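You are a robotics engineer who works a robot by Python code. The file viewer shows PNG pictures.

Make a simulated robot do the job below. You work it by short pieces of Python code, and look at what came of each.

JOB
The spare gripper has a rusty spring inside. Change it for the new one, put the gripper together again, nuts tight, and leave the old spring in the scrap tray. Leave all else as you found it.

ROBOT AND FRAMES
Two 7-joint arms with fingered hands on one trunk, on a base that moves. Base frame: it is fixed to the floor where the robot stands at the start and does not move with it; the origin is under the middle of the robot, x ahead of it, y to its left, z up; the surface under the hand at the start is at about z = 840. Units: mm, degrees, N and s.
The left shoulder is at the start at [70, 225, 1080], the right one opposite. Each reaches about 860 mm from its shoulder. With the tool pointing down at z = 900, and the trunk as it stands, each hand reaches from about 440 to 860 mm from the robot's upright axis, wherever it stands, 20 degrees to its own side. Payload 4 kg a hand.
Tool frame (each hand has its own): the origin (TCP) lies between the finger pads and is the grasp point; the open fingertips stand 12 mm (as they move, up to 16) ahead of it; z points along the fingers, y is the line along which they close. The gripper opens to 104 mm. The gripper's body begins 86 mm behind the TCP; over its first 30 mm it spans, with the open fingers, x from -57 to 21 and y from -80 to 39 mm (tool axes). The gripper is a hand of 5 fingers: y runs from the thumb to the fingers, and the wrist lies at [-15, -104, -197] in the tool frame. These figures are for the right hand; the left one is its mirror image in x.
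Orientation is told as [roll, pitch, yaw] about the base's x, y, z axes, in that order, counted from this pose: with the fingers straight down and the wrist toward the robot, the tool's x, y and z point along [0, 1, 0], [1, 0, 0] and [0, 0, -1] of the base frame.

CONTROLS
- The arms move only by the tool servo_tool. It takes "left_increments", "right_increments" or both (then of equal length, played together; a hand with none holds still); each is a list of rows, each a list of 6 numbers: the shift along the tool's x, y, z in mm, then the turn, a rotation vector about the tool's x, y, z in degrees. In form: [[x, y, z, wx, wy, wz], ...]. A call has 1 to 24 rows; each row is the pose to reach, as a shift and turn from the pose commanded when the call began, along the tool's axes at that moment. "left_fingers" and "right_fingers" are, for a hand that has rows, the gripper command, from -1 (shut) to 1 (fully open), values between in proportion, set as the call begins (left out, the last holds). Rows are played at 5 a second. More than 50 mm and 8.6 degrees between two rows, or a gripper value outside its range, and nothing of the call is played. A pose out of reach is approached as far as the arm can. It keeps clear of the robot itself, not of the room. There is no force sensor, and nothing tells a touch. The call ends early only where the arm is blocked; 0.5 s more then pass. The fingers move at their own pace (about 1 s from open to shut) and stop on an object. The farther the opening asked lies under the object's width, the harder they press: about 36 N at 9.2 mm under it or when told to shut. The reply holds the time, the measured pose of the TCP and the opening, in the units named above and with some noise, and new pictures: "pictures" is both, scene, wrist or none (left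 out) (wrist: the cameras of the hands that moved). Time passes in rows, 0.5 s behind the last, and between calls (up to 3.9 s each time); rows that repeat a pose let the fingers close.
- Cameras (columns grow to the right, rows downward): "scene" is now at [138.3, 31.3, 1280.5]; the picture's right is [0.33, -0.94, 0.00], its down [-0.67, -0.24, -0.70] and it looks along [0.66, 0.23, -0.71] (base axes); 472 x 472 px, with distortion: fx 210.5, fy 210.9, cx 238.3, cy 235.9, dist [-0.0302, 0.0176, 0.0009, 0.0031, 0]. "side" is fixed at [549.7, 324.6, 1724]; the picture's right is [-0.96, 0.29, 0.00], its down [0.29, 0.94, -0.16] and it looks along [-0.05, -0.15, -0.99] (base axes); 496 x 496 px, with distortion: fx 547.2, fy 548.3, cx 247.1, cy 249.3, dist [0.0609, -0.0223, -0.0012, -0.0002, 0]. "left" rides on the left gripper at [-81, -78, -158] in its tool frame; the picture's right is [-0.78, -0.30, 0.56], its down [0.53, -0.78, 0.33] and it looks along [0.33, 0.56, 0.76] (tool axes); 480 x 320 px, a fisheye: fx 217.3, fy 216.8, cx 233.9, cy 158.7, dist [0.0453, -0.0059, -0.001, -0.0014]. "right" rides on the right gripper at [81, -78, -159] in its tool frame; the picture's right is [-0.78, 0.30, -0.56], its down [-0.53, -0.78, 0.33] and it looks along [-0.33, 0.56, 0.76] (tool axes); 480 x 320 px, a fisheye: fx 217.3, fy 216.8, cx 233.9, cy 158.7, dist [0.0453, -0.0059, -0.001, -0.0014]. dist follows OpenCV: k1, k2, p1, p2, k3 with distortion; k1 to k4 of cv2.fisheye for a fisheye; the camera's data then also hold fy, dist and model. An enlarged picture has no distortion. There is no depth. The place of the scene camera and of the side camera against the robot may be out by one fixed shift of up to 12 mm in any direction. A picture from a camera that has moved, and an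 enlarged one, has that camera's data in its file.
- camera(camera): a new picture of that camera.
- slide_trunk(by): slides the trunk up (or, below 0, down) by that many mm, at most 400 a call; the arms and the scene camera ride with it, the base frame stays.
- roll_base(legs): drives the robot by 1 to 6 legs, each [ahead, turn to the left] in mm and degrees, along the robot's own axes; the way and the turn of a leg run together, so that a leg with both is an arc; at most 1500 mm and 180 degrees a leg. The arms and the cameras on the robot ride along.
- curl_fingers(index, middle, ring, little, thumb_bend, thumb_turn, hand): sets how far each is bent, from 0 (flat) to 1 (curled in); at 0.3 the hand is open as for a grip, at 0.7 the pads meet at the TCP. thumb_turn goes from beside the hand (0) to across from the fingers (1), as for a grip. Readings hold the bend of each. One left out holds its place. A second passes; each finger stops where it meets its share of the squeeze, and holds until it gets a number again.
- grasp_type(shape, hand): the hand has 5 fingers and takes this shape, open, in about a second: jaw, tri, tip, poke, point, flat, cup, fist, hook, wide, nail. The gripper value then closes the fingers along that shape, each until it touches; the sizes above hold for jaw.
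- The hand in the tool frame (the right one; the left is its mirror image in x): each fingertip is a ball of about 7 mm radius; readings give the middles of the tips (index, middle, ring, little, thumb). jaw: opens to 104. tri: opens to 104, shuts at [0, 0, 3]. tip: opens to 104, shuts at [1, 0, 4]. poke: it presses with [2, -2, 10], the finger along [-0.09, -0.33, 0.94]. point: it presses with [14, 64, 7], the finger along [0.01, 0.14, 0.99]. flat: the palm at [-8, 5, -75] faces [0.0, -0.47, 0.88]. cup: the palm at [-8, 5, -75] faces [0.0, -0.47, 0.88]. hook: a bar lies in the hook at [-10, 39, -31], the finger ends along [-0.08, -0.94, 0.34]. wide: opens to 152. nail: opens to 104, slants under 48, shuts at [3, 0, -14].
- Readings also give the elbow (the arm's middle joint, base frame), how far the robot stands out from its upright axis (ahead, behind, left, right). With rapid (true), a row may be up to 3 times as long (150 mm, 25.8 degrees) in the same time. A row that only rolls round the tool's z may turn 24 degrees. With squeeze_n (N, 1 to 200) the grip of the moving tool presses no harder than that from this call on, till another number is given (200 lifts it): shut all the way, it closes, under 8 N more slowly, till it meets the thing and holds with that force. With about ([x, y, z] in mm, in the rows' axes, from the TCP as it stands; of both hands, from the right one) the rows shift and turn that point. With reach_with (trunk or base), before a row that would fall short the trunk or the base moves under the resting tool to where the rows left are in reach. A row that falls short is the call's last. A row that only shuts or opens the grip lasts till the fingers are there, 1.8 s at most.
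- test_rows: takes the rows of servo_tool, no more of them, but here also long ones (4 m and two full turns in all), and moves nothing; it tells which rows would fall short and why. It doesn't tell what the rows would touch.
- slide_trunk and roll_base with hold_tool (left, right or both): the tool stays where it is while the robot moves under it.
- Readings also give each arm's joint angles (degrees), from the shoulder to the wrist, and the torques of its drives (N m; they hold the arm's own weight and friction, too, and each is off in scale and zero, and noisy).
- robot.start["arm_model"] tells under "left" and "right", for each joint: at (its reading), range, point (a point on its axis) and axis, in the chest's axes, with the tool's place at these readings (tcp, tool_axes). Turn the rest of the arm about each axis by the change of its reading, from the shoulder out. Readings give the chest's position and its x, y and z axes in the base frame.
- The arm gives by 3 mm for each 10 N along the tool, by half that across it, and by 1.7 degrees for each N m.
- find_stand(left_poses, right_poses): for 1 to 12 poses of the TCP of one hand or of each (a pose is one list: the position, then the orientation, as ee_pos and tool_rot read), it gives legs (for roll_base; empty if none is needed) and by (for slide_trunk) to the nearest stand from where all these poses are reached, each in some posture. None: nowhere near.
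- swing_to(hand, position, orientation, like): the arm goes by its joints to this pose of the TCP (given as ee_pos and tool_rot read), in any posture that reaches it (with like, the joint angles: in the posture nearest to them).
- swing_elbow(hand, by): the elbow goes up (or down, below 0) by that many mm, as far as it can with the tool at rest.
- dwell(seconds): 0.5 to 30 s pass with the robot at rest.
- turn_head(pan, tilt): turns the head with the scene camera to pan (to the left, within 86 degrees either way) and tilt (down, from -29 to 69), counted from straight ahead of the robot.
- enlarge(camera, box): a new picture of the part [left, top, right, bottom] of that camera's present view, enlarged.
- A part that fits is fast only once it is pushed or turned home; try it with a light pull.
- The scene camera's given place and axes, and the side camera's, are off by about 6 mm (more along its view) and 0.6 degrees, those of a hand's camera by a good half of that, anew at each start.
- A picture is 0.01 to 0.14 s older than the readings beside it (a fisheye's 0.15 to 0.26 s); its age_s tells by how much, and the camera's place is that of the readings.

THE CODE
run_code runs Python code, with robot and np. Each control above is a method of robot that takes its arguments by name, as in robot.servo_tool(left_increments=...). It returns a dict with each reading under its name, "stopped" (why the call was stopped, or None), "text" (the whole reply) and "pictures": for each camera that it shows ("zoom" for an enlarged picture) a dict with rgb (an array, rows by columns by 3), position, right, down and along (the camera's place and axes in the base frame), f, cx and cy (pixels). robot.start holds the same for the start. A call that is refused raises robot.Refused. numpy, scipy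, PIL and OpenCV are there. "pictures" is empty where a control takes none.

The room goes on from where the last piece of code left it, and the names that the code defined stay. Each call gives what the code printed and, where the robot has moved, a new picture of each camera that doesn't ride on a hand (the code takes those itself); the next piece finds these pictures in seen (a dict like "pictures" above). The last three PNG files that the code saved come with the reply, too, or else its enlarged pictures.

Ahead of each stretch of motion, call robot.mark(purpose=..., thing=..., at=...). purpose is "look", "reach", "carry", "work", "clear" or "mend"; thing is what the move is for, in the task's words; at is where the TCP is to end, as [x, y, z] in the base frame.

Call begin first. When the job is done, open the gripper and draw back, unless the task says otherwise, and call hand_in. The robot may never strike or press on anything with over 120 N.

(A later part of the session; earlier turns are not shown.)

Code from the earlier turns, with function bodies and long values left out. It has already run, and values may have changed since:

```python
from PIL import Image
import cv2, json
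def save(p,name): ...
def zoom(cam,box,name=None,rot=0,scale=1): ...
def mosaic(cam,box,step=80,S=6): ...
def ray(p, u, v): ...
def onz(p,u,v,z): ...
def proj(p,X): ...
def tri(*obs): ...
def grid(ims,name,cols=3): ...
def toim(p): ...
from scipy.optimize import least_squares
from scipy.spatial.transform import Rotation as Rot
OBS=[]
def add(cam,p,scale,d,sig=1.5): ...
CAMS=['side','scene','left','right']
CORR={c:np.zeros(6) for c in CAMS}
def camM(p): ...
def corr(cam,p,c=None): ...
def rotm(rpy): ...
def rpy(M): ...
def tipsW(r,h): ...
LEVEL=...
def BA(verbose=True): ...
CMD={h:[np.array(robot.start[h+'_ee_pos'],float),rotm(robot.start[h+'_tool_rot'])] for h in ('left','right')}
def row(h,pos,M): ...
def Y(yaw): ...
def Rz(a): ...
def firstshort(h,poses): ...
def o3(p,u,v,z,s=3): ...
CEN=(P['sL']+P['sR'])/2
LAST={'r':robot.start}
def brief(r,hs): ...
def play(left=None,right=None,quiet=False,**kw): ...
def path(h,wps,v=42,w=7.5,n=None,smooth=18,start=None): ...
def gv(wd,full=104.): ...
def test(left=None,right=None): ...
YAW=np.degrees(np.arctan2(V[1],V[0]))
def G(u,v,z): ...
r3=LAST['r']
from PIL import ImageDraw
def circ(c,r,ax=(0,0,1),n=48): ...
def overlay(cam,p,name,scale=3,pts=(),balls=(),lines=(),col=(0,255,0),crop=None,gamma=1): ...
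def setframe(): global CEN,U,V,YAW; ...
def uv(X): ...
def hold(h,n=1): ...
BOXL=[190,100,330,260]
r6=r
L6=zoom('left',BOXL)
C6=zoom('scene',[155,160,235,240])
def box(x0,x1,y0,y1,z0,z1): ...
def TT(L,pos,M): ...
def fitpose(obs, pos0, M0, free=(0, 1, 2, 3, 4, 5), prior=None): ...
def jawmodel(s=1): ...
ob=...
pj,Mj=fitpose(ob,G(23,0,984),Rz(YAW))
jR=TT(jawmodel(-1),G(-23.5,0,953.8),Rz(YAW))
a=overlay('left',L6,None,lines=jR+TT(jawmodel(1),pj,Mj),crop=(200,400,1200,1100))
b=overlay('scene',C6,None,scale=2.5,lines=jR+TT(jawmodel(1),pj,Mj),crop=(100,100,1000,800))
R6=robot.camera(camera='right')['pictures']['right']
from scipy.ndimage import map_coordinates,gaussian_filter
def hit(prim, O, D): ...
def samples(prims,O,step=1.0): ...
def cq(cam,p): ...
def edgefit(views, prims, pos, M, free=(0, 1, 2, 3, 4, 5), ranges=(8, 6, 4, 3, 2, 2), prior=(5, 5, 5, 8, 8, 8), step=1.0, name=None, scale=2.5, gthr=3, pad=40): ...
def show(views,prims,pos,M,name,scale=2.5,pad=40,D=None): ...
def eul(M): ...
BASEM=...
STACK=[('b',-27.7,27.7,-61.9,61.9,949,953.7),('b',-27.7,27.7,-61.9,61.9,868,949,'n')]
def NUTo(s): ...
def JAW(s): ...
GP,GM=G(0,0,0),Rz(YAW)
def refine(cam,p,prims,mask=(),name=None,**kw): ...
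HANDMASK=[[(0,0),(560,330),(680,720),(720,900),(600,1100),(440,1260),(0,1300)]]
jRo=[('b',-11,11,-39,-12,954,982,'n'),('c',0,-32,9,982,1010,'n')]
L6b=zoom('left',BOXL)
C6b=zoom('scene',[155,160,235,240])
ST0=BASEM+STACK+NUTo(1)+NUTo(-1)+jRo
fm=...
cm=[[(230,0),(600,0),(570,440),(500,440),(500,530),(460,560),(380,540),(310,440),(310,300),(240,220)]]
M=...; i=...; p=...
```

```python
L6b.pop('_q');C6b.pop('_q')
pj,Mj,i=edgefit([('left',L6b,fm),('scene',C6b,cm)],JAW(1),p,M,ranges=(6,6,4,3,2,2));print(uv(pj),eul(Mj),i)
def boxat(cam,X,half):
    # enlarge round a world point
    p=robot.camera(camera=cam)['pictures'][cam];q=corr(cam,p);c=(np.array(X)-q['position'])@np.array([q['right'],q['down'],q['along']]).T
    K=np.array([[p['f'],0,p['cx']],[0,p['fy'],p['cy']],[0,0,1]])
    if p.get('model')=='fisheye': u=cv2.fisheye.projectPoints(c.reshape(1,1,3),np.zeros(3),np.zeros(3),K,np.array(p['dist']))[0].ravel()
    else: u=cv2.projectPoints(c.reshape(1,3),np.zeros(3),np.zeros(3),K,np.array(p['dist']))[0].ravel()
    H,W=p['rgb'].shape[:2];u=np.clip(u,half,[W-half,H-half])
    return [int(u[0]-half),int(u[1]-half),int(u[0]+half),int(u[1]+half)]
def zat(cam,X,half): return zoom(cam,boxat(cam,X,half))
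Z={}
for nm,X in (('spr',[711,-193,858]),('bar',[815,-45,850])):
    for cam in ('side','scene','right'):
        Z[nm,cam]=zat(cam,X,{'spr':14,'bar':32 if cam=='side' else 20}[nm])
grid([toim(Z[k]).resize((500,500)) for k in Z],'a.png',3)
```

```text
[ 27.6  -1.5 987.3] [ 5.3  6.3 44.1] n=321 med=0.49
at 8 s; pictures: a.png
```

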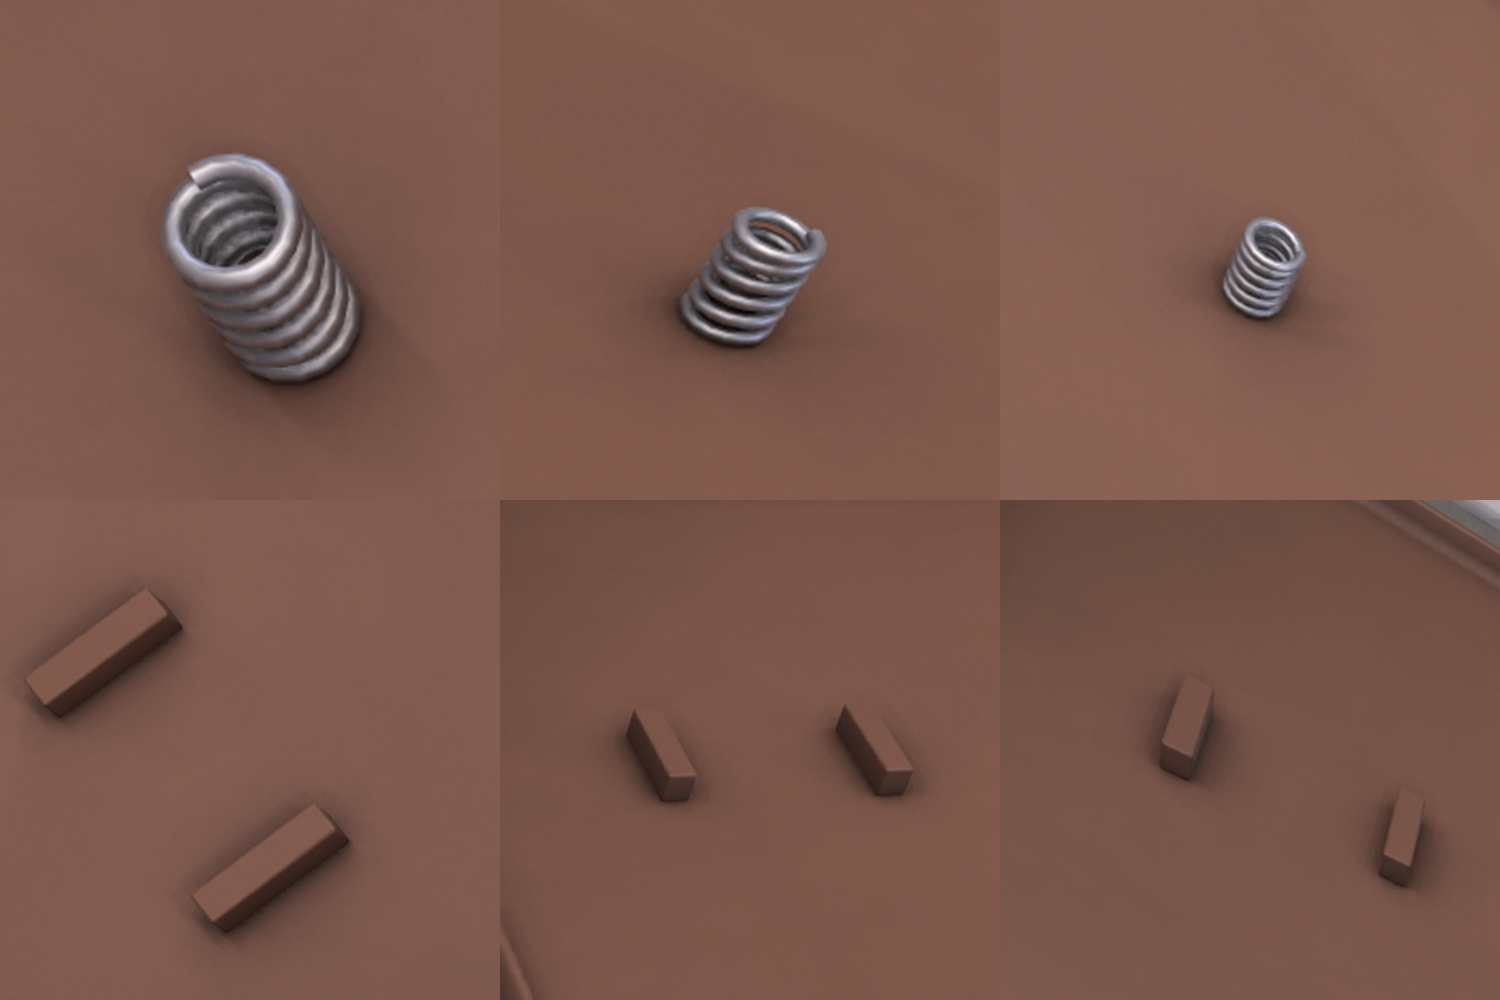

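```python
def addg(cam,p,ox,oy,d,sig=2): add(cam,p,500/p['rgb'].shape[0],{k:(u-ox,v-oy) for k,(u,v) in d.items()},sig)
OBS[:]=[o for o in OBS if o[2] not in('spr','bar1')]
addg('side',Z['spr','side'],0,0,dict(spr=(232,219)),3)
addg('scene',Z['spr','scene'],500,0,dict(spr=(779,237)),3)
addg('right',Z['spr','right'],1000,0,dict(spr=(1274,243)),3)
addg('side',Z['bar','side'],0,500,dict(b1FLb=(349,840),b1FLt=(336,828),b1FRt=(316,803),b2FLb=(182,627),b2FLt=(168,613),b2FRt=(148,588)))
addg('scene',Z['bar','scene'],500,500,dict(b1FLb=(664,800),b1FLt=(670,778),b1FRt=(695,775),b2FLb=(880,796),b2FLt=(887,770),b2FRt=(913,768)))
addg('right',Z['bar','right'],1000,500,dict(b1FLb=(1161,766),b1FLt=(1164,740),b1FRt=(1192,753),b2FLb=(1380,874),b2FLt=(1385,853),b2FRt=(1410,865)))
LEVEL+= [['b1FLb','b2FLb'],['b1FLt','b1FRt','b2FLt','b2FRt']]
P=BA(False);print((P['sL']+P['sR'])/2,CEN)
for c in CAMS: print(c,CORR[c].round(2))
for n in P:
    if n[:2] in('b1','b2','sp','pF','br'): print(n,P[n].round(1))
```

```text
[508.41203103 290.25959127 969.91270824] [508.61718523 290.23860849 970.679918  ]
side [-0.63  4.91  1.68 -0.36  0.03 -0.54]
scene [-5.73 -0.41 15.38 -0.55 -0.08 -0.34]
left [-0.59 -1.57 -5.3  -0.34 -0.28 -0.15]
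right [ 3.93 -2.13  1.43 -0.15 -0.14 -0.33]
b1FLb [792.7 -21.9 843.6]
b1FLt [792.4 -21.7 851.9]
b1FRt [795.3 -28.1 852. ]
b2FLb [815.8 -77.6 843.6]
b2FLt [815.6 -77.3 851.9]
b2FRt [818.4 -83.9 851.9]
brdBR [704.8  65.6 853.1]
pFL [415.7 329.3 854. ]
pFR [487.2 192.5 854. ]
spr [ 712.7 -194.7  864. ]
at 8 s; pictures: none, as the robot has not moved
```

```python
MD=np.array([.926,.377,0]);ME=np.array([.377,-.926,0]);MZ=844.0
def MAT(a,b,z=0): return np.array([540,-54,MZ+z])+a*MD+b*ME
def meas(h,r=None):
    r=r or LAST['r'];return np.array(r[h+'_ee_pos'],float),rotm(r[h+'_tool_rot'])
def inhand(h,p,M):
    ph,Mh=meas(h);return Mh.T@(p-ph),Mh.T@M
def handfor(rel,p,M):
    Mh=M@rel[1].T;return p-Mh@rel[0],Mh
rel=inhand('left',pj,Mj);print(rel[0])
ph,Mh=handfor(rel,MAT(150,55,6),Rz(-3));e=rpy(Mh);print(ph,e)
pl=path('left',[(CMD['left'][0]+[5,-5,55],YAW),(np.array([560,190,1060]),e*.4+[0,0,YAW*.6]),(np.r_[ph[:2]+[-8,10],950],e),(ph+[0,0,25],e),(ph,e)],v=40)
pl=pl+[pl[-1]]
t=test(pl)
print(np.array([p for p,_ in pl]).round(0))
```

```text
[ 3.92844382 -1.53707924 20.73892132]
[697.60075907 -50.61179197 870.94705491] [ -3.15997218  -7.42834044 -19.32646797]
16 left hand would fall short: row 9, 10, 11, 12, 13, 14, 15, 16 (row 9: joint 1, 2 at its end (1 is at the shoulder); short by 45.0 mm and 5.0 degrees; another posture of the arm reaches the last pose; with reach_with the robot looks for a place from which the rows are in reach)
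[[ 498.  312. 1019.]
 [ 500.  310. 1051.]
 [ 517.  280. 1063.]
 [ 535.  241. 1062.]
 [ 554.  202. 1060.]
 [ 574.  164. 1058.]
 [ 594.  126. 1050.]
 [ 614.   89. 1039.]
 [ 634.   54. 1026.]
 [ 653.   19. 1008.]
 [ 672.  -13.  985.]
 [ 688.  -38.  955.]
 [ 696.  -49.  914.]
 [ 698.  -51.  882.]
 [ 698.  -51.  871.]
 [ 698.  -51.  871.]]
at 8 s; pictures: scene, side
```

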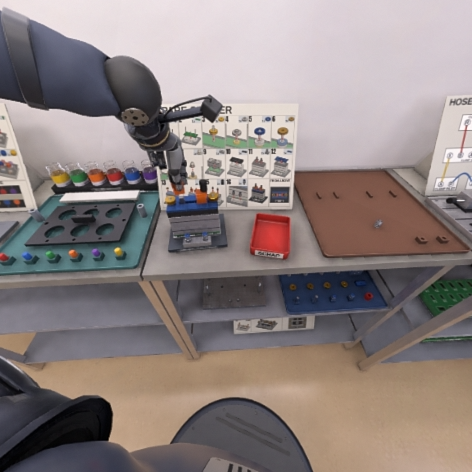

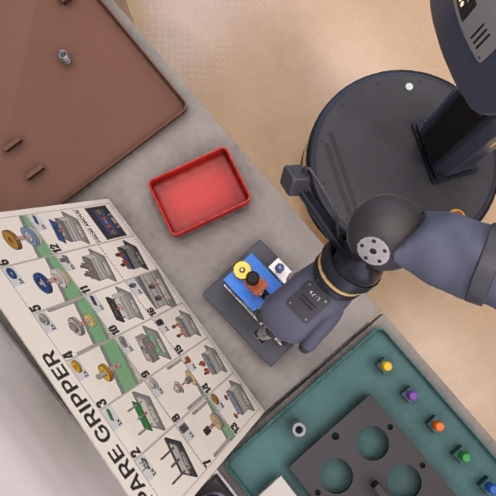

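```python
AM=robot.start['arm_model']
def fk(h,q,chest=np.array([0,0,1081.])):
    m=AM[h];R=np.eye(3);t=np.zeros(3);pts=[];ax=[]
    for i in range(7):
        a=np.array(m['axis'][i]);a=a/np.linalg.norm(a);p=np.array(m['point'][i]);pts.append(R@p+t+chest);ax.append(R@a)
        Ri=Rot.from_rotvec(a*SG[h][i]*np.radians(q[i]-m['at'][i])).as_matrix()
        t=t+R@(p-Ri@p);R=R@Ri
    return R@np.array(m['tcp'])+t+chest,R@np.array(m['tool_axes']).T,np.array(pts),np.array(ax)
SG={'left':[1]*7,'right':[1]*7}
for h in ('left','right'):
    p,M,pts,ax=fk(h,r3[h+'_joint angles']);print(p.round(1),rpy(M).round(1),r3[h+'_ee_pos'],pts[3].round(0))
for tgt,y in [(MAT(50,45,25),-20),(MAT(50,45,25),-45),(MAT(50,45,25),-70),(MAT(130,45,25),-45),(MAT(130,45,25),-70),(MAT(50,110,25),-70),(MAT(130,110,25),-70),(np.array([570,185,865]),0),(np.array([520,170,865]),-30)]:
    pl=path('left',[(CMD['left'][0]+[5,-5,55],YAW),(np.array([540,210,1050]),(YAW+y)/2),(np.r_[tgt[:2],950],y),(tgt,y)],v=45)
    print(tgt.round(0),y,end=' ');t=test(pl)
```

```text
[ 498.3  309.3 1051. ] [-0.1  0.  27.1] [498.3, 309.4, 1051.5] [ 150.  452. 1307.]
[ 449.5 -341.2 1083.8] [0. 0. 0.] [450.0, -340.3, 1084.4] [ 152. -542. 1125.]
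[603. -77. 869.] -20 15 left hand would fall short: row 9, 10, 11, 12, 13, 14, 15 (row 9: joint 1, 2 at its end (1 is at the shoulder); short by 35.0 mm and 3.0 degrees; another posture of the arm reaches the last pose; with reach_with the robot looks for a place from which the rows are in reach)
[603. -77. 869.] -45 16 left hand would fall short: row 11, 12, 13, 14, 15, 16 (row 11: joint 1, 2 at its end (1 is at the shoulder); short by 50.0 mm and 5.0 degrees; another posture of the arm reaches the last pose; with reach_with the robot looks for a place from which the rows are in reach)
[603. -77. 869.] -70 18 left hand would fall short: row 13, 14, 15, 16, 17, 18 (row 13: joint 1, 2 at its end (1 is at the shoulder); short by 46.0 mm and 6.0 degrees; another posture of the arm reaches the last pose; with reach_with the robot looks for a place from which the rows are in reach)
[677. -47. 869.] -45 16 left hand would fall short: row 10, 11, 12, 13, 14, 15, 16 (row 10: joint 1, 2 at its end (1 is at the shoulder); short by 9.0 mm and 1.0 degrees; another posture of the arm reaches the last pose; with reach_with the robot looks for a place from which the rows are in reach)
[677. -47. 869.] -70 18 left hand would fall short: row 12, 13, 14, 15, 16, 17, 18 (row 12: joint 1, 2 at its end (1 is at the shoulder); short by 10.0 mm and 1.0 degrees; another posture of the arm reaches the last pose; with reach_with the robot looks for a place from which the rows are in reach)
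[ 628. -137.  869.] -70 19 left hand would fall short: row 12, 13, 14, 15, 16, 17, 18, 19 (row 12: joint 1, 2 at its end (1 is at the shoulder); short by 13.0 mm and 2.0 degrees; another posture of the arm reaches the last pose; with reach_with the robot looks for a place from which the rows are in reach)
[ 702. -107.  869.] -70 19 left hand would fall short: row 12, 13, 14, 15, 16, 17, 18, 19 (row 12: joint 1, 2 at its end (1 is at the shoulder); short by 22.0 mm and 3.0 degrees; no clear posture reaches the last pose from here; it does with the base 100.0 mm ahead and 0.0 to the left; it does with the tool turned by [10.0, -28.0, 0.0] degrees about the base axes; with reach_with the robot looks for a place from which the rows are in reach)
[570 185 865] 0 10 every row is in reach
[520 170 865] -30 13 every row is in reach
at 8 s; pictures: scene, side
```

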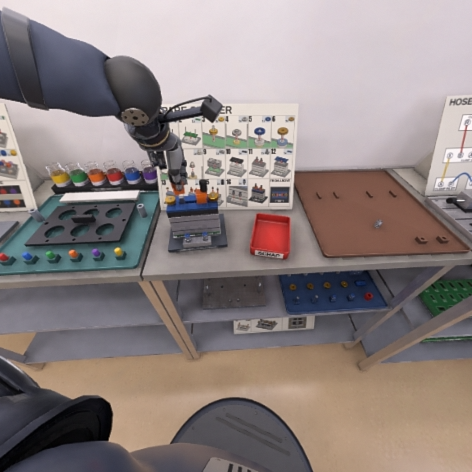

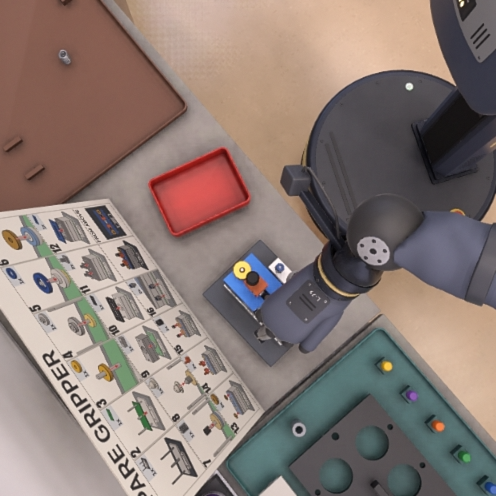

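```python
RNG=np.array(AM['left']['range'])
def jac(h,q):
    p,M,pts,ax=fk(h,q);J=np.vstack([np.cross(ax,p-pts).T/200,ax.T]);return p,M,J,pts
def ik(h,q,pt,Mt,it=30):
    q=np.array(q,float)
    for _ in range(it):
        p,M,J,pts=jac(h,q);e=np.r_[(pt-p)/200,Rot.from_matrix(Mt@M.T).as_rotvec()]
        if np.linalg.norm(e)<1e-4: return q,True
        d=J.T@np.linalg.solve(J@J.T+1e-4*np.eye(6),e);d*=min(1,.4/np.abs(d).max());q=q+np.degrees(d)
    return q,False
def wrap(q): return (np.array(q)+180)%360-180
def margin(q): return np.minimum(q-RNG[:,0],RNG[:,1]-q).min()
def variants(q):
    out=[]
    for sh in (0,1):
        a=np.array(q,float)
        if sh: a[0]+=180;a[1]=180-a[1];a[2]+=180
        out.append(wrap(a))
    return out
def selfmotion(h,q0,pt,Mt):
    q,ok=ik(h,q0,pt,Mt,80)
    if not ok: return []
    out=[]
    for sg in (1,-1):
        qq=q.copy();nprev=None
        for k in range(45):
            p,M,J,pts=jac(h,qq);n=np.linalg.svd(J)[2][-1]
            n=n*(sg*np.sign(n[0]) if nprev is None else np.sign(n@nprev));nprev=n
            for v in variants(qq):
                if margin(v)>3: out.append((v,pts[3]))
            qq,ok=ik(h,qq+8*n,pt,Mt)
            if not ok: break
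    return out
qL=np.array(r6['left_joint angles'])
def rep(nm,pt,y):
    s=selfmotion('left',qL,pt,Y(y));t=f'{nm} {y}: '
    for b,f in (('flip',lambda q:q[1]>90),('norm',lambda q:q[1]<=90)):
        ss=[x for x in s if f(x[0]) and x[1][1]>200]
        if ss:
            z=[x[1][2] for x in ss];best=max(ss,key=lambda x:margin(x[0]))
            t+=f'{b} elbow z {min(z):.0f}..{max(z):.0f} best {best[0].round(0)} m{margin(best[0]):.0f} el {best[1].round(0)}| '
    print(t)
for y in (120,90,60,27,0,-30,-60,-90): rep('nutL',G(52,0,963),y)
for y in (120,90,60,27,0,-30,-60,-90): rep('nutR',G(-52,0,963),y)
rep('stack up',G(0,0,1050),27)
for y in (0,-30,-60): rep('mat',MAT(150,55,25),y);rep('mat2',MAT(50,110,10),y)
```

```text
nutL 120: flip elbow z 1238..1253 best [ -51.  141.   47.   95.  107. -109.  160.] m6 el [ 285.  421. 1238.]| norm elbow z 1238..1268 best [ 132.   36. -138.   95.  110. -105.  159.] m9 el [ 283.  410. 1253.]| 
nutL 90: flip elbow z 1194..1274 best [ -46.  136.   47.  108.   92. -102.  140.] m11 el [ 258.  444. 1241.]| norm elbow z 1194..1274 best [ 134.   44. -133.  108.   92. -102.  140.] m13 el [ 258.  444. 1241.]| 
nutL 60: flip elbow z 1171..1314 best [-45. 125.  51. 119.  77. -94. 115.] m21 el [ 222.  487. 1214.]| norm elbow z 1132..1247 best [ 131.   57. -124.  119.   76.  -97.  115.] m18 el [ 225.  492. 1199.]| 
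nutL 27: flip elbow z 1136..1331 best [-45. 111.  55. 124.  70. -81.  81.] m20 el [ 171.  528. 1166.]| norm elbow z 989..1205 best [ 89.  72. -73. 124.  62. -95.  74.] m20 el [ 190.  533. 1085.]| 
nutL 0: flip elbow z 1116..1338 best [-44. 102.  55. 122.  77. -67.  47.] m22 el [ 138.  544. 1135.]| norm elbow z 915..1162 best [ 46.  67. -21. 122.  65. -93.  38.] m22 el [ 179.  526. 1000.]| 
nutL -30: flip elbow z 1110..1315 best [-35. 102.  43. 114. 101. -56.   1.] m30 el [ 127.  545. 1138.]| norm elbow z 912..1356 best [ 44.  71. -20. 114.  85. -82.   3.] m30 el [ 164.  534. 1011.]| 
nutL -60: flip elbow z 1124..1262 best [-32. 111.  32. 101. 133. -58. -47.] m31 el [ 151.  530. 1179.]| norm elbow z 932..1343 best [ 96.  77. -83. 101. 115. -72. -37.] m43 el [ 162.  542. 1093.]| 
nutL -90: flip elbow z 1145..1228 best [-48. 116.  46.  88. 144. -76. -79.] m18 el [ 198.  514. 1177.]| norm elbow z 981..1312 best [ 111.   68. -104.   88.  132.  -83.  -71.] m32 el [ 202.  524. 1126.]| 
nutR 120: norm elbow z 1229..1268 best [ 126.   19. -136.   81.  119. -104.  160.] m11 el [ 333.  321. 1256.]| 
nutR 90: norm elbow z 1208..1298 best [ 128.   26. -130.   95.  101.  -99.  143.] m16 el [ 317.  357. 1256.]| 
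nutR 60: flip elbow z 1208..1242 best [ -60.  140.   66.  108.   80. -100.  122.] m6 el [ 304.  421. 1208.]| norm elbow z 1158..1306 best [ 128.   36. -125.  108.   85.  -92.  123.] m22 el [ 295.  406. 1242.]| 
nutR 27: flip elbow z 1177..1293 best [-49. 133.  55. 116.  75. -76.  94.] m14 el [ 256.  457. 1226.]| norm elbow z 1025..1276 best [ 118.   52. -109.  116.   70.  -86.   91.] m28 el [ 267.  472. 1177.]| 
nutR 0: flip elbow z 1168..1312 best [-42. 127.  46. 117.  79. -56.  65.] m20 el [ 221.  480. 1227.]| norm elbow z 943..1244 best [ 83.  59. -66. 117.  64. -86.  54.] m27 el [ 255.  499. 1065.]| 
nutR -30: flip elbow z 1157..1311 best [-42. 122.  44. 111. 101. -43.  16.] m24 el [ 207.  497. 1210.]| norm elbow z 902..1225 best [ 69.  59. -49. 111.  78. -79.  16.] m33 el [ 243.  501. 1030.]| 
nutR -60: flip elbow z 1163..1273 best [-45. 125.  43.  99. 136. -48. -39.] m21 el [ 223.  486. 1213.]| norm elbow z 919..1226 best [ 89.  62. -75.  99. 106. -70. -24.] m45 el [ 241.  507. 1085.]| 
nutR -90: flip elbow z 1177..1227 best [-55. 131.  50.  85. 149. -67. -75.] m11 el [ 262.  465. 1202.]| norm elbow z 966..1227 best [100.  55. -91.  85. 127. -79. -61.] m36 el [ 272.  484. 1116.]| 
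stack up 27: flip elbow z 1165..1332 best [-40. 124.  60. 115.  83. -85.  80.] m23 el [ 204.  489. 1227.]| norm elbow z 1105..1286 best [ 136.   57. -114.  115.   81.  -88.   80.] m27 el [ 210.  493. 1214.]| 
mat 0: norm elbow z 1031..1110 best [ 88.   1. -90.  55.  56. -69.  61.] m24 el [ 400.  208. 1071.]| 
mat2 0: 
mat -30: norm elbow z 980..1165 best [ 89.   6. -91.  55.  76. -54.  24.] m29 el [ 400.  239. 1076.]| 
mat2 -30: norm elbow z 1036..1084 best [ 88.  -0. -92.  65.  65. -58.  43.] m23 el [ 399.  202. 1068.]| 
mat -60: norm elbow z 1023..1125 best [ 88.   3. -89.  39. 105. -55. -29.] m26 el [ 400.  219. 1072.]| 
mat2 -60: norm elbow z 1029..1106 best [ 88.   0. -92.  57.  93. -50.  -5.] m23 el [ 400.  207. 1068.]|
at 8 s; pictures: none, as the robot has not moved
```

```python
BN=np.array([0.8046,0.2977,-0.5138]);BP=np.array([688.7,128.5,864.8])
def boardclear(X):
    X=np.atleast_2d(X);d=-(X-BP)@BN
    top=np.maximum(X[:,2]-1110,0)
    return np.where(top>0,np.hypot(np.maximum(d,0),top),d)
HP=np.array([[0,0,25],[0,40,0],[0,-40,0],[0,55,-50],[58,30,-60],[-81,-78,-158],[15,-104,-197]])
pA=CMD['left'][0]+[0,0,60]
qA,ok=ik('left',qL,pA,Y(YAW));print(qA.round(0))
for pB,yB in [([600,-20,1020],-20),([560,100,1060],0),([520,250,1080],10),([480,330,1090],27)]:
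  s=[x for x in selfmotion('left',qL,np.array(pB,float),Y(yB)) if x[0][1]<90 and margin(x[0])>10]
  s.sort(key=lambda x:x[0][0])
  for qB,el in s[::max(1,len(s)//4)]:
    tr=[fk('left',qA+(qB-qA)*t) for t in np.linspace(0,1,21)]
    dev=max(np.linalg.norm(np.cross(x[0]-pA,(pB-pA)/np.linalg.norm(pB-pA))) for x in tr)
    print(pB,qB.round(0),'dev',round(dev),'mid',tr[10][0].round(0),rpy(tr[10][1]).round(0),'zmin',round(min(x[0][2] for x in tr)),'board',round(min(boardclear(x[0]+HP@x[1].T).min() for x in tr)))
```

```text
[-14. 135.  27. 115.  97. -66.  76.]
[600, -20, 1020] [  75.    3.  -41.   85.   38. -104.   32.] dev 189 mid [529. 454. 931.] [-21.  10.  33.] zmin 902 board 2
[600, -20, 1020] [ 89.  14. -64.  85.  59. -90.  44.] dev 163 mid [534. 425. 944.] [-28.  14.  32.] zmin 927 board 19
[600, -20, 1020] [106.  18. -89.  85.  77. -73.  51.] dev 141 mid [545. 386. 954.] [-37.  17.  28.] zmin 947 board 34
[600, -20, 1020] [ 124.   15. -113.   85.   95.  -55.   52.] dev 122 mid [559. 327. 962.] [-48.  19.  21.] zmin 962 board 47
[600, -20, 1020] [ 135.    8. -131.   85.  113.  -41.   48.] dev 107 mid [564. 265. 970.] [-58.  21.  12.] zmin 970 board 60
[560, 100, 1060] [  92.   29.  -60.  101.   62. -105.   60.] dev 107 mid [490. 432. 982.] [-22.  14.  38.] zmin 970 board 79
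[560, 100, 1060] [107.  33. -81. 101.  74. -91.  66.] dev 96 mid [497. 410. 987.] [-29.  16.  37.] zmin 980 board 87
[560, 100, 1060] [ 123.   33. -101.  101.   84.  -77.   69.] dev 88 mid [508. 378. 990.] [-36.  18.  32.] zmin 987 board 91
[560, 100, 1060] [ 139.   28. -122.  101.   96.  -63.   69.] dev 81 mid [521. 329. 992.] [-45.  20.  25.] zmin 992 board 96
[560, 100, 1060] [ 148.   21. -135.  101.  106.  -51.   66.] dev 76 mid [528. 280. 996.] [-52.  22.  17.] zmin 995 board 100
[520, 250, 1080] [  98.   53.  -62.  111.   72. -104.   60.] dev 41 mid [ 448.  453. 1027.] [-17.   9.  40.] zmin 1014 board 129
[520, 250, 1080] [111.  56. -79. 111.  78. -96.  62.] dev 44 mid [ 450.  447. 1023.] [-21.  10.  40.] zmin 1012 board 130
[520, 250, 1080] [125.  56. -96. 111.  83. -88.  63.] dev 48 mid [ 455.  435. 1017.] [-25.  12.  39.] zmin 1009 board 129
[520, 250, 1080] [ 138.   54. -113.  111.   88.  -80.   64.] dev 55 mid [ 464.  416. 1010.] [-30.  14.  36.] zmin 1005 board 127
[520, 250, 1080] [ 150.   49. -130.  111.   94.  -70.   64.] dev 63 mid [ 476.  385. 1003.] [-36.  16.  31.] zmin 1001 board 125
[480, 330, 1090] [ 117.   65.  -82.  115.   77. -105.   70.] dev 144 mid [ 421.  468. 1036.] [-17.  10.  47.] zmin 1023 board 154
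[480, 330, 1090] [ 127.   66.  -94.  115.   80. -100.   70.] dev 146 mid [ 423.  464. 1030.] [-20.  12.  47.] zmin 1019 board 151
[480, 330, 1090] [ 136.   65. -105.  115.   83.  -96.   71.] dev 147 mid [ 426.  457. 1023.] [-22.  13.  46.] zmin 1014 board 148
[480, 330, 1090] [ 146.   63. -117.  115.   85.  -91.   72.] dev 147 mid [ 432.  446. 1016.] [-25.  15.  44.] zmin 1009 board 145
[480, 330, 1090] [ 155.   61. -128.  115.   89.  -86.   72.] dev 146 mid [ 441.  430. 1009.] [-28.  17.  41.] zmin 1005 board 142
at 8 s; pictures: none, as the robot has not moved
```

```python
pA=CMD['left'][0]+[0,0,100]
qA,ok=ik('left',qL,pA,Y(YAW));print(qA.round(0))
pB,yB=np.array([550,130,1110.]),0
s=[x for x in selfmotion('left',qL,pB,Y(yB)) if x[0][1]<90 and margin(x[0])>10];s.sort(key=lambda x:x[0][0])
for qB,el in s[::max(1,len(s)//5)]:
    tr=[fk('left',qA+(qB-qA)*t) for t in np.linspace(0,1,21)]
    print(qB.round(0),el.round(0),'mid',tr[10][0].round(0),rpy(tr[10][1]).round(0),'zmin',round(min(x[0][2] for x in tr)),'board',round(min(boardclear(x[0]+HP@x[1].T).min() for x in tr)))
```

```text
[-11. 137.  29. 110. 102. -69.  70.]
[ 102.   34.  -64.   99.   71. -104.   58.] [ 347.  393. 1148.] mid [ 479.  443. 1026.] [-26.  14.  36.] zmin 1016 board 105
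[113.  37. -80.  99.  80. -94.  61.] [ 322.  406. 1194.] mid [ 485.  429. 1029.] [-30.  15.  35.] zmin 1022 board 110
[125.  37. -96.  99.  88. -84.  62.] [ 295.  408. 1239.] mid [ 493.  409. 1029.] [-36.  17.  32.] zmin 1026 board 111
[ 137.   35. -112.   99.   96.  -73.   62.] [ 267.  398. 1283.] mid [ 504.  381. 1029.] [-41.  18.  27.] zmin 1028 board 113
[ 148.   30. -127.   99.  106.  -62.   60.] [ 237.  375. 1324.] mid [ 515.  342. 1029.] [-48.  19.  21.] zmin 1029 board 114
[ 154.   25. -136.   99.  113.  -55.   57.] [ 218.  352. 1348.] mid [ 521.  311. 1030.] [-52.  20.  16.] zmin 1030 board 116
at 8 s; pictures: none, as the robot has not moved
```

```python
robot.mark(purpose='carry',thing='left jaw to the mat',at=[float(x) for x in ph])
r=play(path('left',[(CMD['left'][0]+[0,0,112],YAW)],v=40))
try:
    r=robot.swing_to(hand='left',position=[550,130,1120],orientation=[0,0,0],like=[118,37,-86,99,83,-90,61])
    CMD['left']=[np.array([550,130,1120.]),Y(0)];LAST['r']=r;brief(r,['left']);print(r['text'])
except robot.Refused as e: print('refused',e)
L7=zoom('left',BOXL,'a.png',scale=2)
```

```text
t=9.5 left pos [ 497.4  311.6 1120.3] rot [0.1, 0.1, 27.2] dpos [-0.  -0.4  0.3] drot [ 0.   0.1 -0. ] w 10.9 stopped None
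   tips [[-8.8, 9.7, 3.7], [9.4, 15.1, 4.0], [24.7, -4.8, -66.7], [36.7, -5.4, -71.4], [-3.3, -12.1, 3.1]] q [-13.2, 134.7, 34.5, 108.3, 101.2, -73.8, 69.6] tau [9.2, 7.44, 5.3, -4.69, -0.77, 0.46, 0.03]
refused it found no way there; nothing moved
at 9 s; pictures: scene, side, a.png
```

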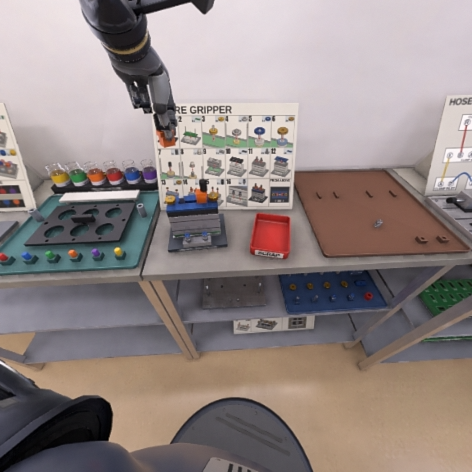

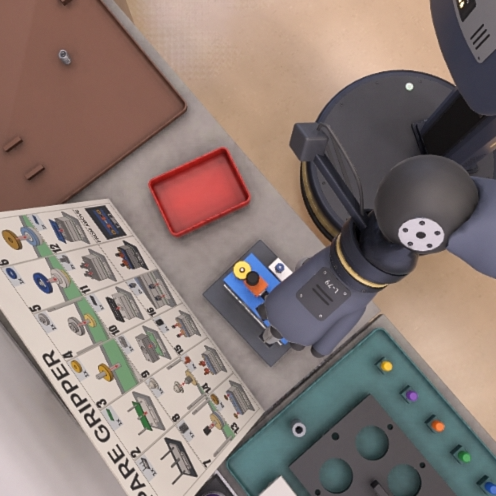

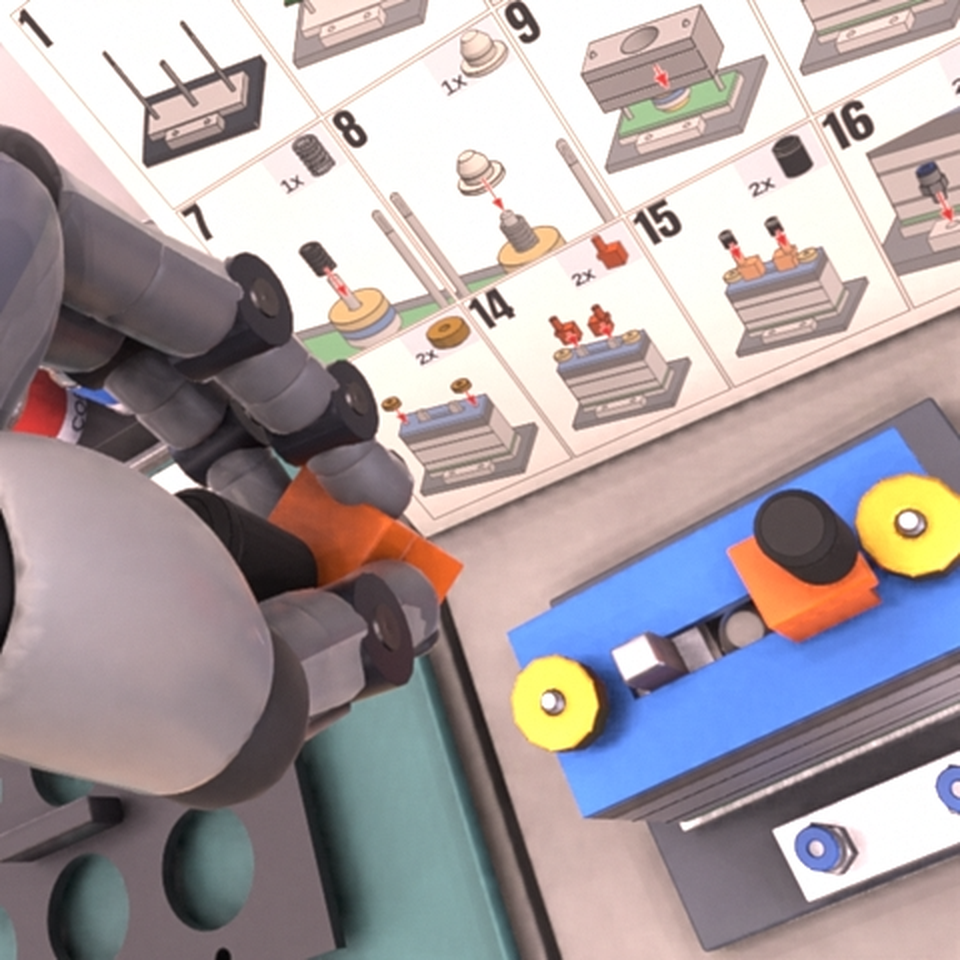

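```python
qA=np.array(LAST['r']['left_joint angles']);pA=fk('left',qA)[0]
def obst(X):
    X=np.atleast_2d(X);u=uv(X)
    d=np.linalg.norm(np.maximum(np.c_[abs(u[:,0])-66,abs(u[:,1])-28,u[:,2]-1010],0),axis=1)
    return np.minimum(d,boardclear(X))
res_=[]
for pB,yB in [([560,100,1060],0),([560,100,1040],0),([520,160,1070],0),([520,160,1050],0),([480,200,1070],0),([480,200,1070],-20),([520,250,1080],10),([600,0,1000],-20),([540,60,1030],-20),([520,130,1060],-30),([520,130,1060],20)]:
  pB=np.array(pB,float)
  s=[x for x in selfmotion('left',qA,pB,Y(yB)) if x[0][1]<90 and margin(x[0])>8];s.sort(key=lambda x:x[0][0])
  for qB,el in s[::max(1,len(s)//3)]:
    tr=[fk('left',qA+(qB-qA)*t) for t in np.linspace(0,1,21)]
    dev=max(np.linalg.norm(x[0]-pA-np.clip((x[0]-pA)@(pB-pA)/((pB-pA)@(pB-pA)),0,1)*(pB-pA)) for x in tr)
    print(pB,yB,qB.round(0),'dev',round(dev),'sink',round(min(pA[2],pB[2])-min(x[0][2] for x in tr)),'clear',round(min(obst(x[0]+HP@x[1].T).min() for x in tr)))
```

```text
[ 560.  100. 1060.] 0 [  92.   29.  -60.  101.   61. -105.   60.] dev 194 sink 81 clear 0
[ 560.  100. 1060.] 0 [111.  34. -85. 101.  76. -88.  67.] dev 179 sink 64 clear 0
[ 560.  100. 1060.] 0 [ 131.   31. -111.  101.   90.  -70.   69.] dev 165 sink 53 clear 0
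[ 560.  100. 1060.] 0 [ 145.   24. -131.  101.  102.  -55.   67.] dev 151 sink 45 clear 0
[ 560.  100. 1040.] 0 [  86.   28.  -57.  103.   57. -107.   59.] dev 199 sink 76 clear 0
[ 560.  100. 1040.] 0 [109.  35. -87. 103.  74. -87.  68.] dev 181 sink 55 clear 0
[ 560.  100. 1040.] 0 [ 133.   30. -118.  103.   90.  -65.   71.] dev 163 sink 40 clear 0
[ 520.  160. 1070.] 0 [  95.   41.  -60.  111.   70. -104.   61.] dev 177 sink 62 clear 0
[ 520.  160. 1070.] 0 [116.  46. -87. 111.  81. -88.  65.] dev 170 sink 52 clear 0
[ 520.  160. 1070.] 0 [ 137.   43. -114.  111.   91.  -72.   66.] dev 161 sink 46 clear 0
[ 520.  160. 1070.] 0 [ 152.   35. -134.  111.  101.  -57.   64.] dev 148 sink 42 clear 2
[ 520.  160. 1050.] 0 [  89.   41.  -57.  113.   66. -106.   61.] dev 180 sink 56 clear 0
[ 520.  160. 1050.] 0 [110.  46. -83. 113.  77. -90.  66.] dev 172 sink 45 clear 0
[ 520.  160. 1050.] 0 [ 132.   45. -110.  113.   87.  -73.   68.] dev 164 sink 37 clear 0
[ 520.  160. 1050.] 0 [ 151.   35. -135.  113.   98.  -55.   67.] dev 149 sink 30 clear 0
[ 480.  200. 1070.] 0 [  93.   50.  -56.  119.   75. -106.   61.] dev 167 sink 46 clear 0
[ 480.  200. 1070.] 0 [116.  55. -84. 119.  83. -91.  64.] dev 165 sink 40 clear 0
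[ 480.  200. 1070.] 0 [ 139.   53. -111.  119.   91.  -76.   65.] dev 162 sink 37 clear 2
[ 480.  200. 1070.] 0 [ 160.   44. -138.  119.  100.  -59.   63.] dev 149 sink 34 clear 8
[ 480.  200. 1070.] -20 [  81.   49.  -41.  117.   78. -104.   38.] dev 158 sink 40 clear 0
[ 480.  200. 1070.] -20 [107.  59. -73. 117.  88. -85.  40.] dev 158 sink 31 clear 6
[ 480.  200. 1070.] -20 [ 135.   59. -108.  117.   97.  -69.   40.] dev 161 sink 31 clear 8
[ 480.  200. 1070.] -20 [ 156.   51. -135.  117.  107.  -55.   36.] dev 153 sink 31 clear 10
[ 520.  250. 1080.] 10 [  94.   52.  -58.  111.   70. -107.   59.] dev 188 sink 55 clear 0
[ 520.  250. 1080.] 10 [116.  56. -86. 111.  80. -93.  63.] dev 186 sink 55 clear 0
[ 520.  250. 1080.] 10 [ 139.   54. -114.  111.   88.  -79.   64.] dev 182 sink 59 clear 0
[ 600.    0. 1000.] -20 [  68.    2.  -35.   89.   31. -107.   26.] dev 254 sink 111 clear 0
[ 600.    0. 1000.] -20 [ 91.  19. -70.  89.  63. -85.  46.] dev 209 sink 66 clear 0
[ 600.    0. 1000.] -20 [ 120.   19. -111.   89.   89.  -56.   54.] dev 177 sink 33 clear 0
[ 540.   60. 1030.] -20 [  79.   23.  -48.  105.   57. -104.   43.] dev 192 sink 73 clear 0
[ 540.   60. 1030.] -20 [101.  34. -77. 105.  74. -83.  52.] dev 171 sink 45 clear 0
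[ 540.   60. 1030.] -20 [ 125.   33. -108.  105.   89.  -61.   56.] dev 156 sink 24 clear 0
[ 540.   60. 1030.] -20 [ 143.   24. -132.  105.  105.  -42.   53.] dev 140 sink 10 clear 0
[ 520.  130. 1060.] -30 [  77.   33.  -38.  108.   69. -105.   29.] dev 172 sink 61 clear 0
[ 520.  130. 1060.] -30 [103.  46. -74. 108.  86. -80.  34.] dev 160 sink 40 clear 0
[ 520.  130. 1060.] -30 [ 133.   45. -112.  108.  102.  -58.   32.] dev 152 sink 30 clear 0
[ 520.  130. 1060.] 20 [ 109.   35.  -81.  109.   74. -106.   88.] dev 180 sink 68 clear 0
[ 520.  130. 1060.] 20 [ 126.   35. -101.  109.   84.  -91.   91.] dev 168 sink 57 clear 0
[ 520.  130. 1060.] 20 [ 142.   29. -121.  109.   94.  -76.   91.] dev 155 sink 47 clear 0
[ 520.  130. 1060.] 20 [ 152.   22. -135.  109.  103.  -64.   89.] dev 144 sink 39 clear 0
at 9 s; pictures: none, as the robot has not moved
```

```python
for pB,yB in [([440,200,1080],-20),([440,200,1085],-40),([420,260,1080],-20),([420,260,1085],-40),([460,220,1085],-40),([430,150,1085],-40),([460,130,1085],-45)]:
  pB=np.array(pB,float)
  s=[x for x in selfmotion('left',qA,pB,Y(yB)) if x[0][1]<90 and margin(x[0])>8];s.sort(key=lambda x:x[0][0])
  for qB,el in s[::max(1,len(s)//4)]:
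    tr=[fk('left',qA+(qB-qA)*t) for t in np.linspace(0,1,21)]
    dev=max(np.linalg.norm(x[0]-pA-np.clip((x[0]-pA)@(pB-pA)/((pB-pA)@(pB-pA)),0,1)*(pB-pA)) for x in tr)
    print(pB,yB,qB.round(0),'dev',round(dev),'sink',round(min(pA[2],pB[2])-min(x[0][2] for x in tr)),'clear',round(min(obst(x[0]+HP@x[1].T).min() for x in tr)))
```

```text
[ 440.  200. 1080.] -20 [  85.   53.  -41.  123.   84. -104.   44.] dev 147 sink 36 clear 22
[ 440.  200. 1080.] -20 [102.  60. -63. 123.  90. -92.  44.] dev 148 sink 29 clear 26
[ 440.  200. 1080.] -20 [121.  63. -85. 123.  95. -82.  44.] dev 153 sink 27 clear 24
[ 440.  200. 1080.] -20 [ 141.   62. -108.  123.  100.  -72.   42.] dev 155 sink 26 clear 23
[ 440.  200. 1080.] -20 [ 159.   56. -130.  123.  106.  -61.   40.] dev 151 sink 26 clear 24
[ 440.  200. 1085.] -40 [  78.   50.  -31.  118.   90. -104.   22.] dev 142 sink 35 clear 26
[ 440.  200. 1085.] -40 [ 97.  61. -57. 118.  99. -87.  21.] dev 143 sink 27 clear 30
[ 440.  200. 1085.] -40 [121.  65. -86. 118. 106. -76.  18.] dev 151 sink 26 clear 29
[ 440.  200. 1085.] -40 [ 145.   63. -115.  118.  114.  -65.   14.] dev 154 sink 29 clear 27
[ 440.  200. 1085.] -40 [ 161.   56. -137.  118.  123.  -55.    8.] dev 150 sink 31 clear 26
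[ 420.  260. 1080.] -20 [  75.   61.  -27.  124.   88. -107.   35.] dev 144 sink 21 clear 47
[ 420.  260. 1080.] -20 [ 92.  70. -49. 124.  93. -95.  35.] dev 149 sink 18 clear 47
[ 420.  260. 1080.] -20 [111.  73. -72. 124.  97. -87.  35.] dev 160 sink 19 clear 45
[ 420.  260. 1080.] -20 [132.  74. -95. 124. 100. -81.  34.] dev 170 sink 23 clear 41
[ 420.  260. 1080.] -20 [ 153.   72. -119.  124.  103.  -74.   32.] dev 176 sink 27 clear 35
[ 420.  260. 1085.] -40 [  71.   59.  -22.  118.   96. -104.   15.] dev 140 sink 20 clear 51
[ 420.  260. 1085.] -40 [ 91.  71. -50. 118. 104. -89.  12.] dev 147 sink 17 clear 52
[ 420.  260. 1085.] -40 [116.  74. -79. 118. 109. -81.  10.] dev 163 sink 21 clear 48
[ 420.  260. 1085.] -40 [ 142.   74. -108.  118.  113.  -74.    7.] dev 174 sink 28 clear 42
[ 460.  220. 1085.] -40 [  77.   51.  -30.  113.   89. -103.   17.] dev 149 sink 35 clear 18
[ 460.  220. 1085.] -40 [ 96.  62. -57. 113.  99. -87.  15.] dev 151 sink 29 clear 25
[ 460.  220. 1085.] -40 [119.  65. -86. 113. 106. -76.  13.] dev 158 sink 30 clear 23
[ 460.  220. 1085.] -40 [ 143.   63. -115.  113.  114.  -66.    9.] dev 162 sink 34 clear 21
[ 460.  220. 1085.] -40 [ 159.   57. -137.  113.  124.  -56.    3.] dev 157 sink 39 clear 16
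[ 430.  150. 1085.] -40 [  82.   43.  -36.  120.   88. -104.   31.] dev 138 sink 43 clear 23
[ 430.  150. 1085.] -40 [101.  55. -62. 120.  97. -86.  30.] dev 136 sink 30 clear 27
[ 430.  150. 1085.] -40 [124.  58. -90. 120. 105. -72.  27.] dev 139 sink 24 clear 32
[ 430.  150. 1085.] -40 [ 147.   55. -117.  120.  114.  -59.   22.] dev 139 sink 21 clear 34
[ 460.  130. 1085.] -45 [  79.   36.  -34.  114.   83. -106.   23.] dev 147 sink 56 clear 0
[ 460.  130. 1085.] -45 [ 97.  48. -59. 114.  95. -87.  23.] dev 141 sink 39 clear 13
[ 460.  130. 1085.] -45 [119.  53. -86. 114. 105. -72.  21.] dev 141 sink 31 clear 22
[ 460.  130. 1085.] -45 [ 141.   50. -114.  114.  116.  -58.   15.] dev 139 sink 28 clear 27
[ 460.  130. 1085.] -45 [ 155.   44. -133.  114.  129.  -47.    7.] dev 131 sink 26 clear 30
at 9 s; pictures: none, as the robot has not moved
```

```python
ph7,Mh7=meas('left');p7=ph7+Mh7@rel[0];M7=Mh7@rel[1]
C7=zat('scene',p7+[0,0,25],25)
a=show([('left',L7),('scene',C7)],JAW(1),p7,M7,'a.png',scale=3)
```

```text
at 9 s; pictures: a.png
```

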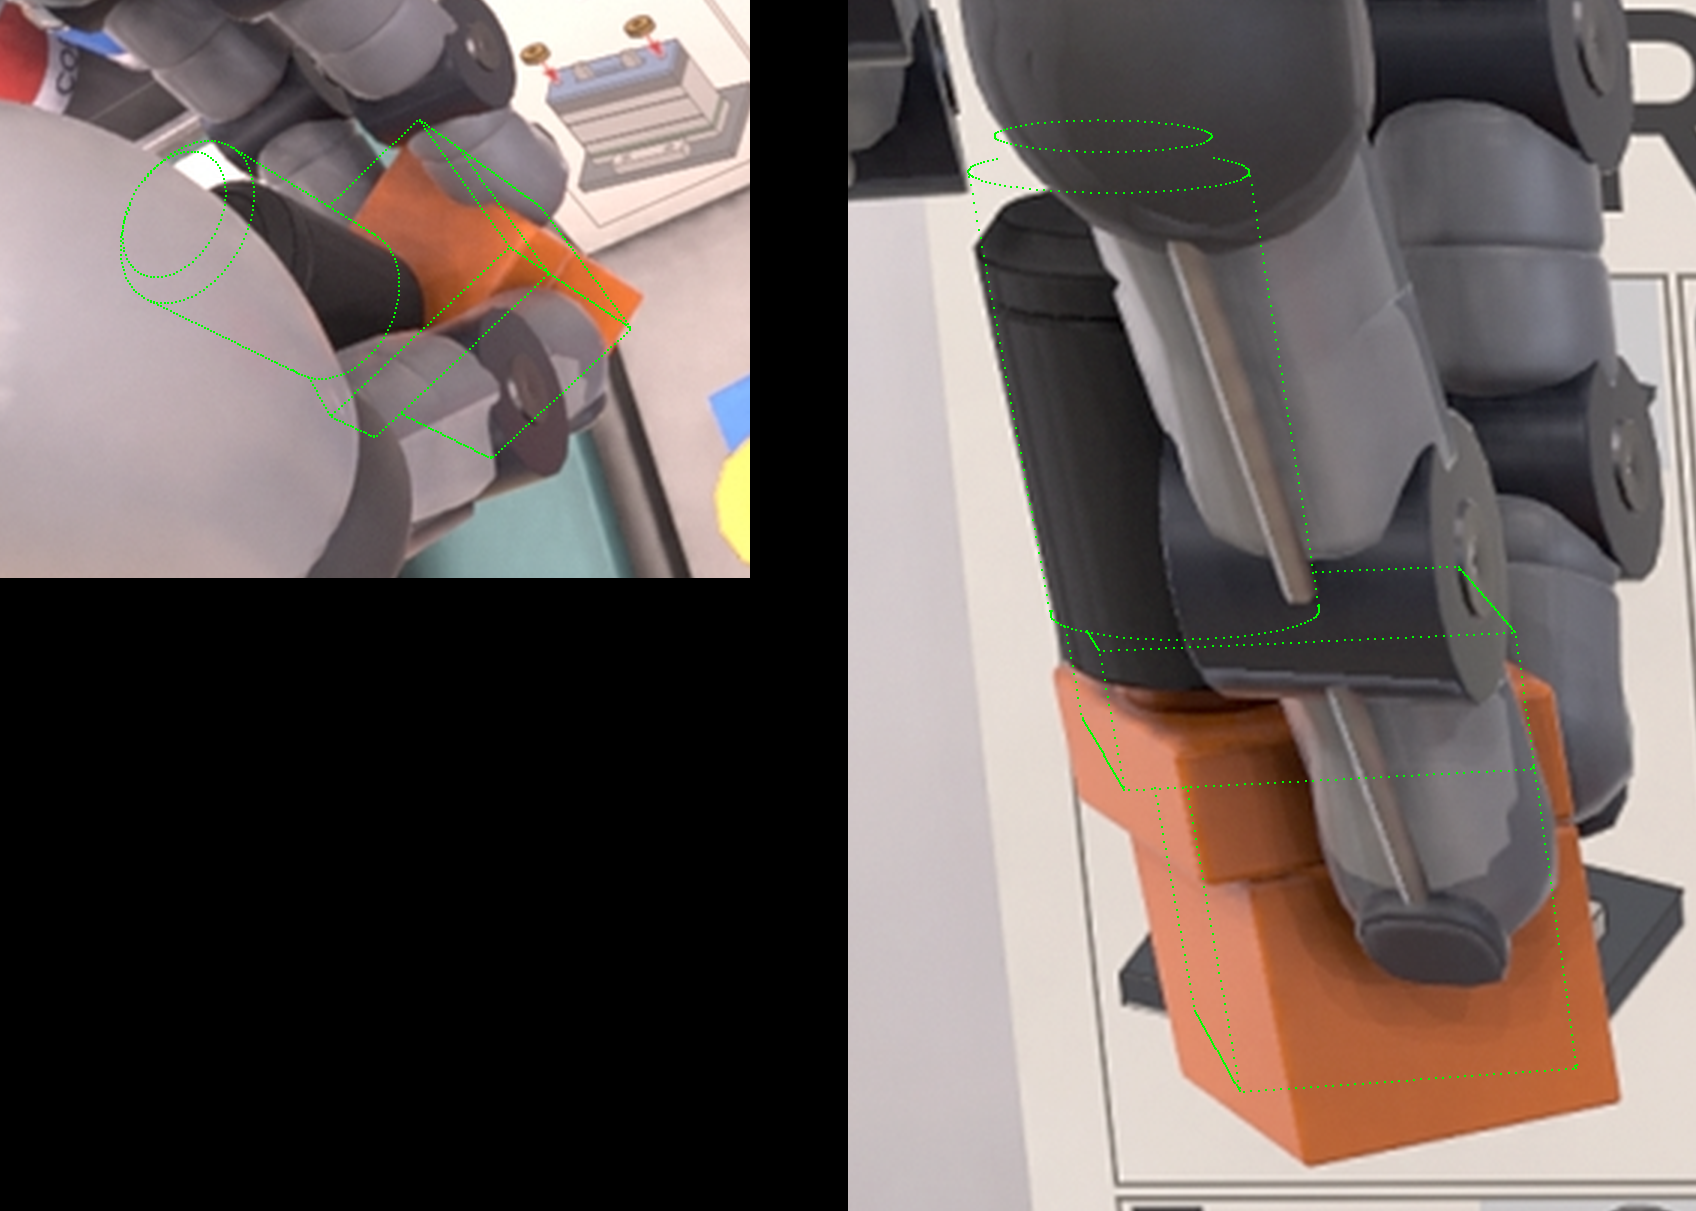

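```python
ob=[('left',L7,2,(11,-11.5,28),304,468),('left',L7,2,(-11,-11.5,0),462,566),('left',L7,2,(-11,-11.5,19.5),416,540),('left',L7,2,(-11,-11.5,28),396,519)]
# crop origin of the scene panel
q=cq('scene',C7);X,_=samples(JAW(1),M7.T@(q['position']-p7),.5);a=(proj(q,X@M7.T+p7)+.5)*3-.5;lo=np.maximum(a.min(0)-120,0).astype(int);ox,oy=lo[0]-848,lo[1]
for X,u,v in [((-11,11.5,0),1310,1166),((-11,-11.5,0),1621,1100),((11,11.5,0),1183,1075),((-11,15.5,19.5),1204,883),((-11,15.5,28),1176,750),((11,15.5,28),1054,668),((-11,-11.5,28),1552,688)]:
    ob.append(('scene',C7,3,X,u+ox,v+oy))
p7,M7=fitpose(ob,p7,M7)
show([('left',L7),('scene',C7)],JAW(1),p7,M7,'a.png',scale=2)
Zt=zat('scene',[487,192,848],12);Zl=zat('left',[487,192,848],20)
grid([toim(Zt).resize((600,600)),toim(Zl).resize((600,600))],'b.png',2)
```

```text
res [  2.  -7.   5.   1.  -0.  -3.  -5.   4.   6.   2.  -1.   7.   3.  -1.
  -1.   1.  -0.  -1. -10.  -5.   3.  -1.] 
pos [ 494.6  314.2 1095.8] uv [  27.7   -1.5 1095.8] rpy [ 4.1  1.6 58.3]
at 9 s; pictures: a.png, b.png
```

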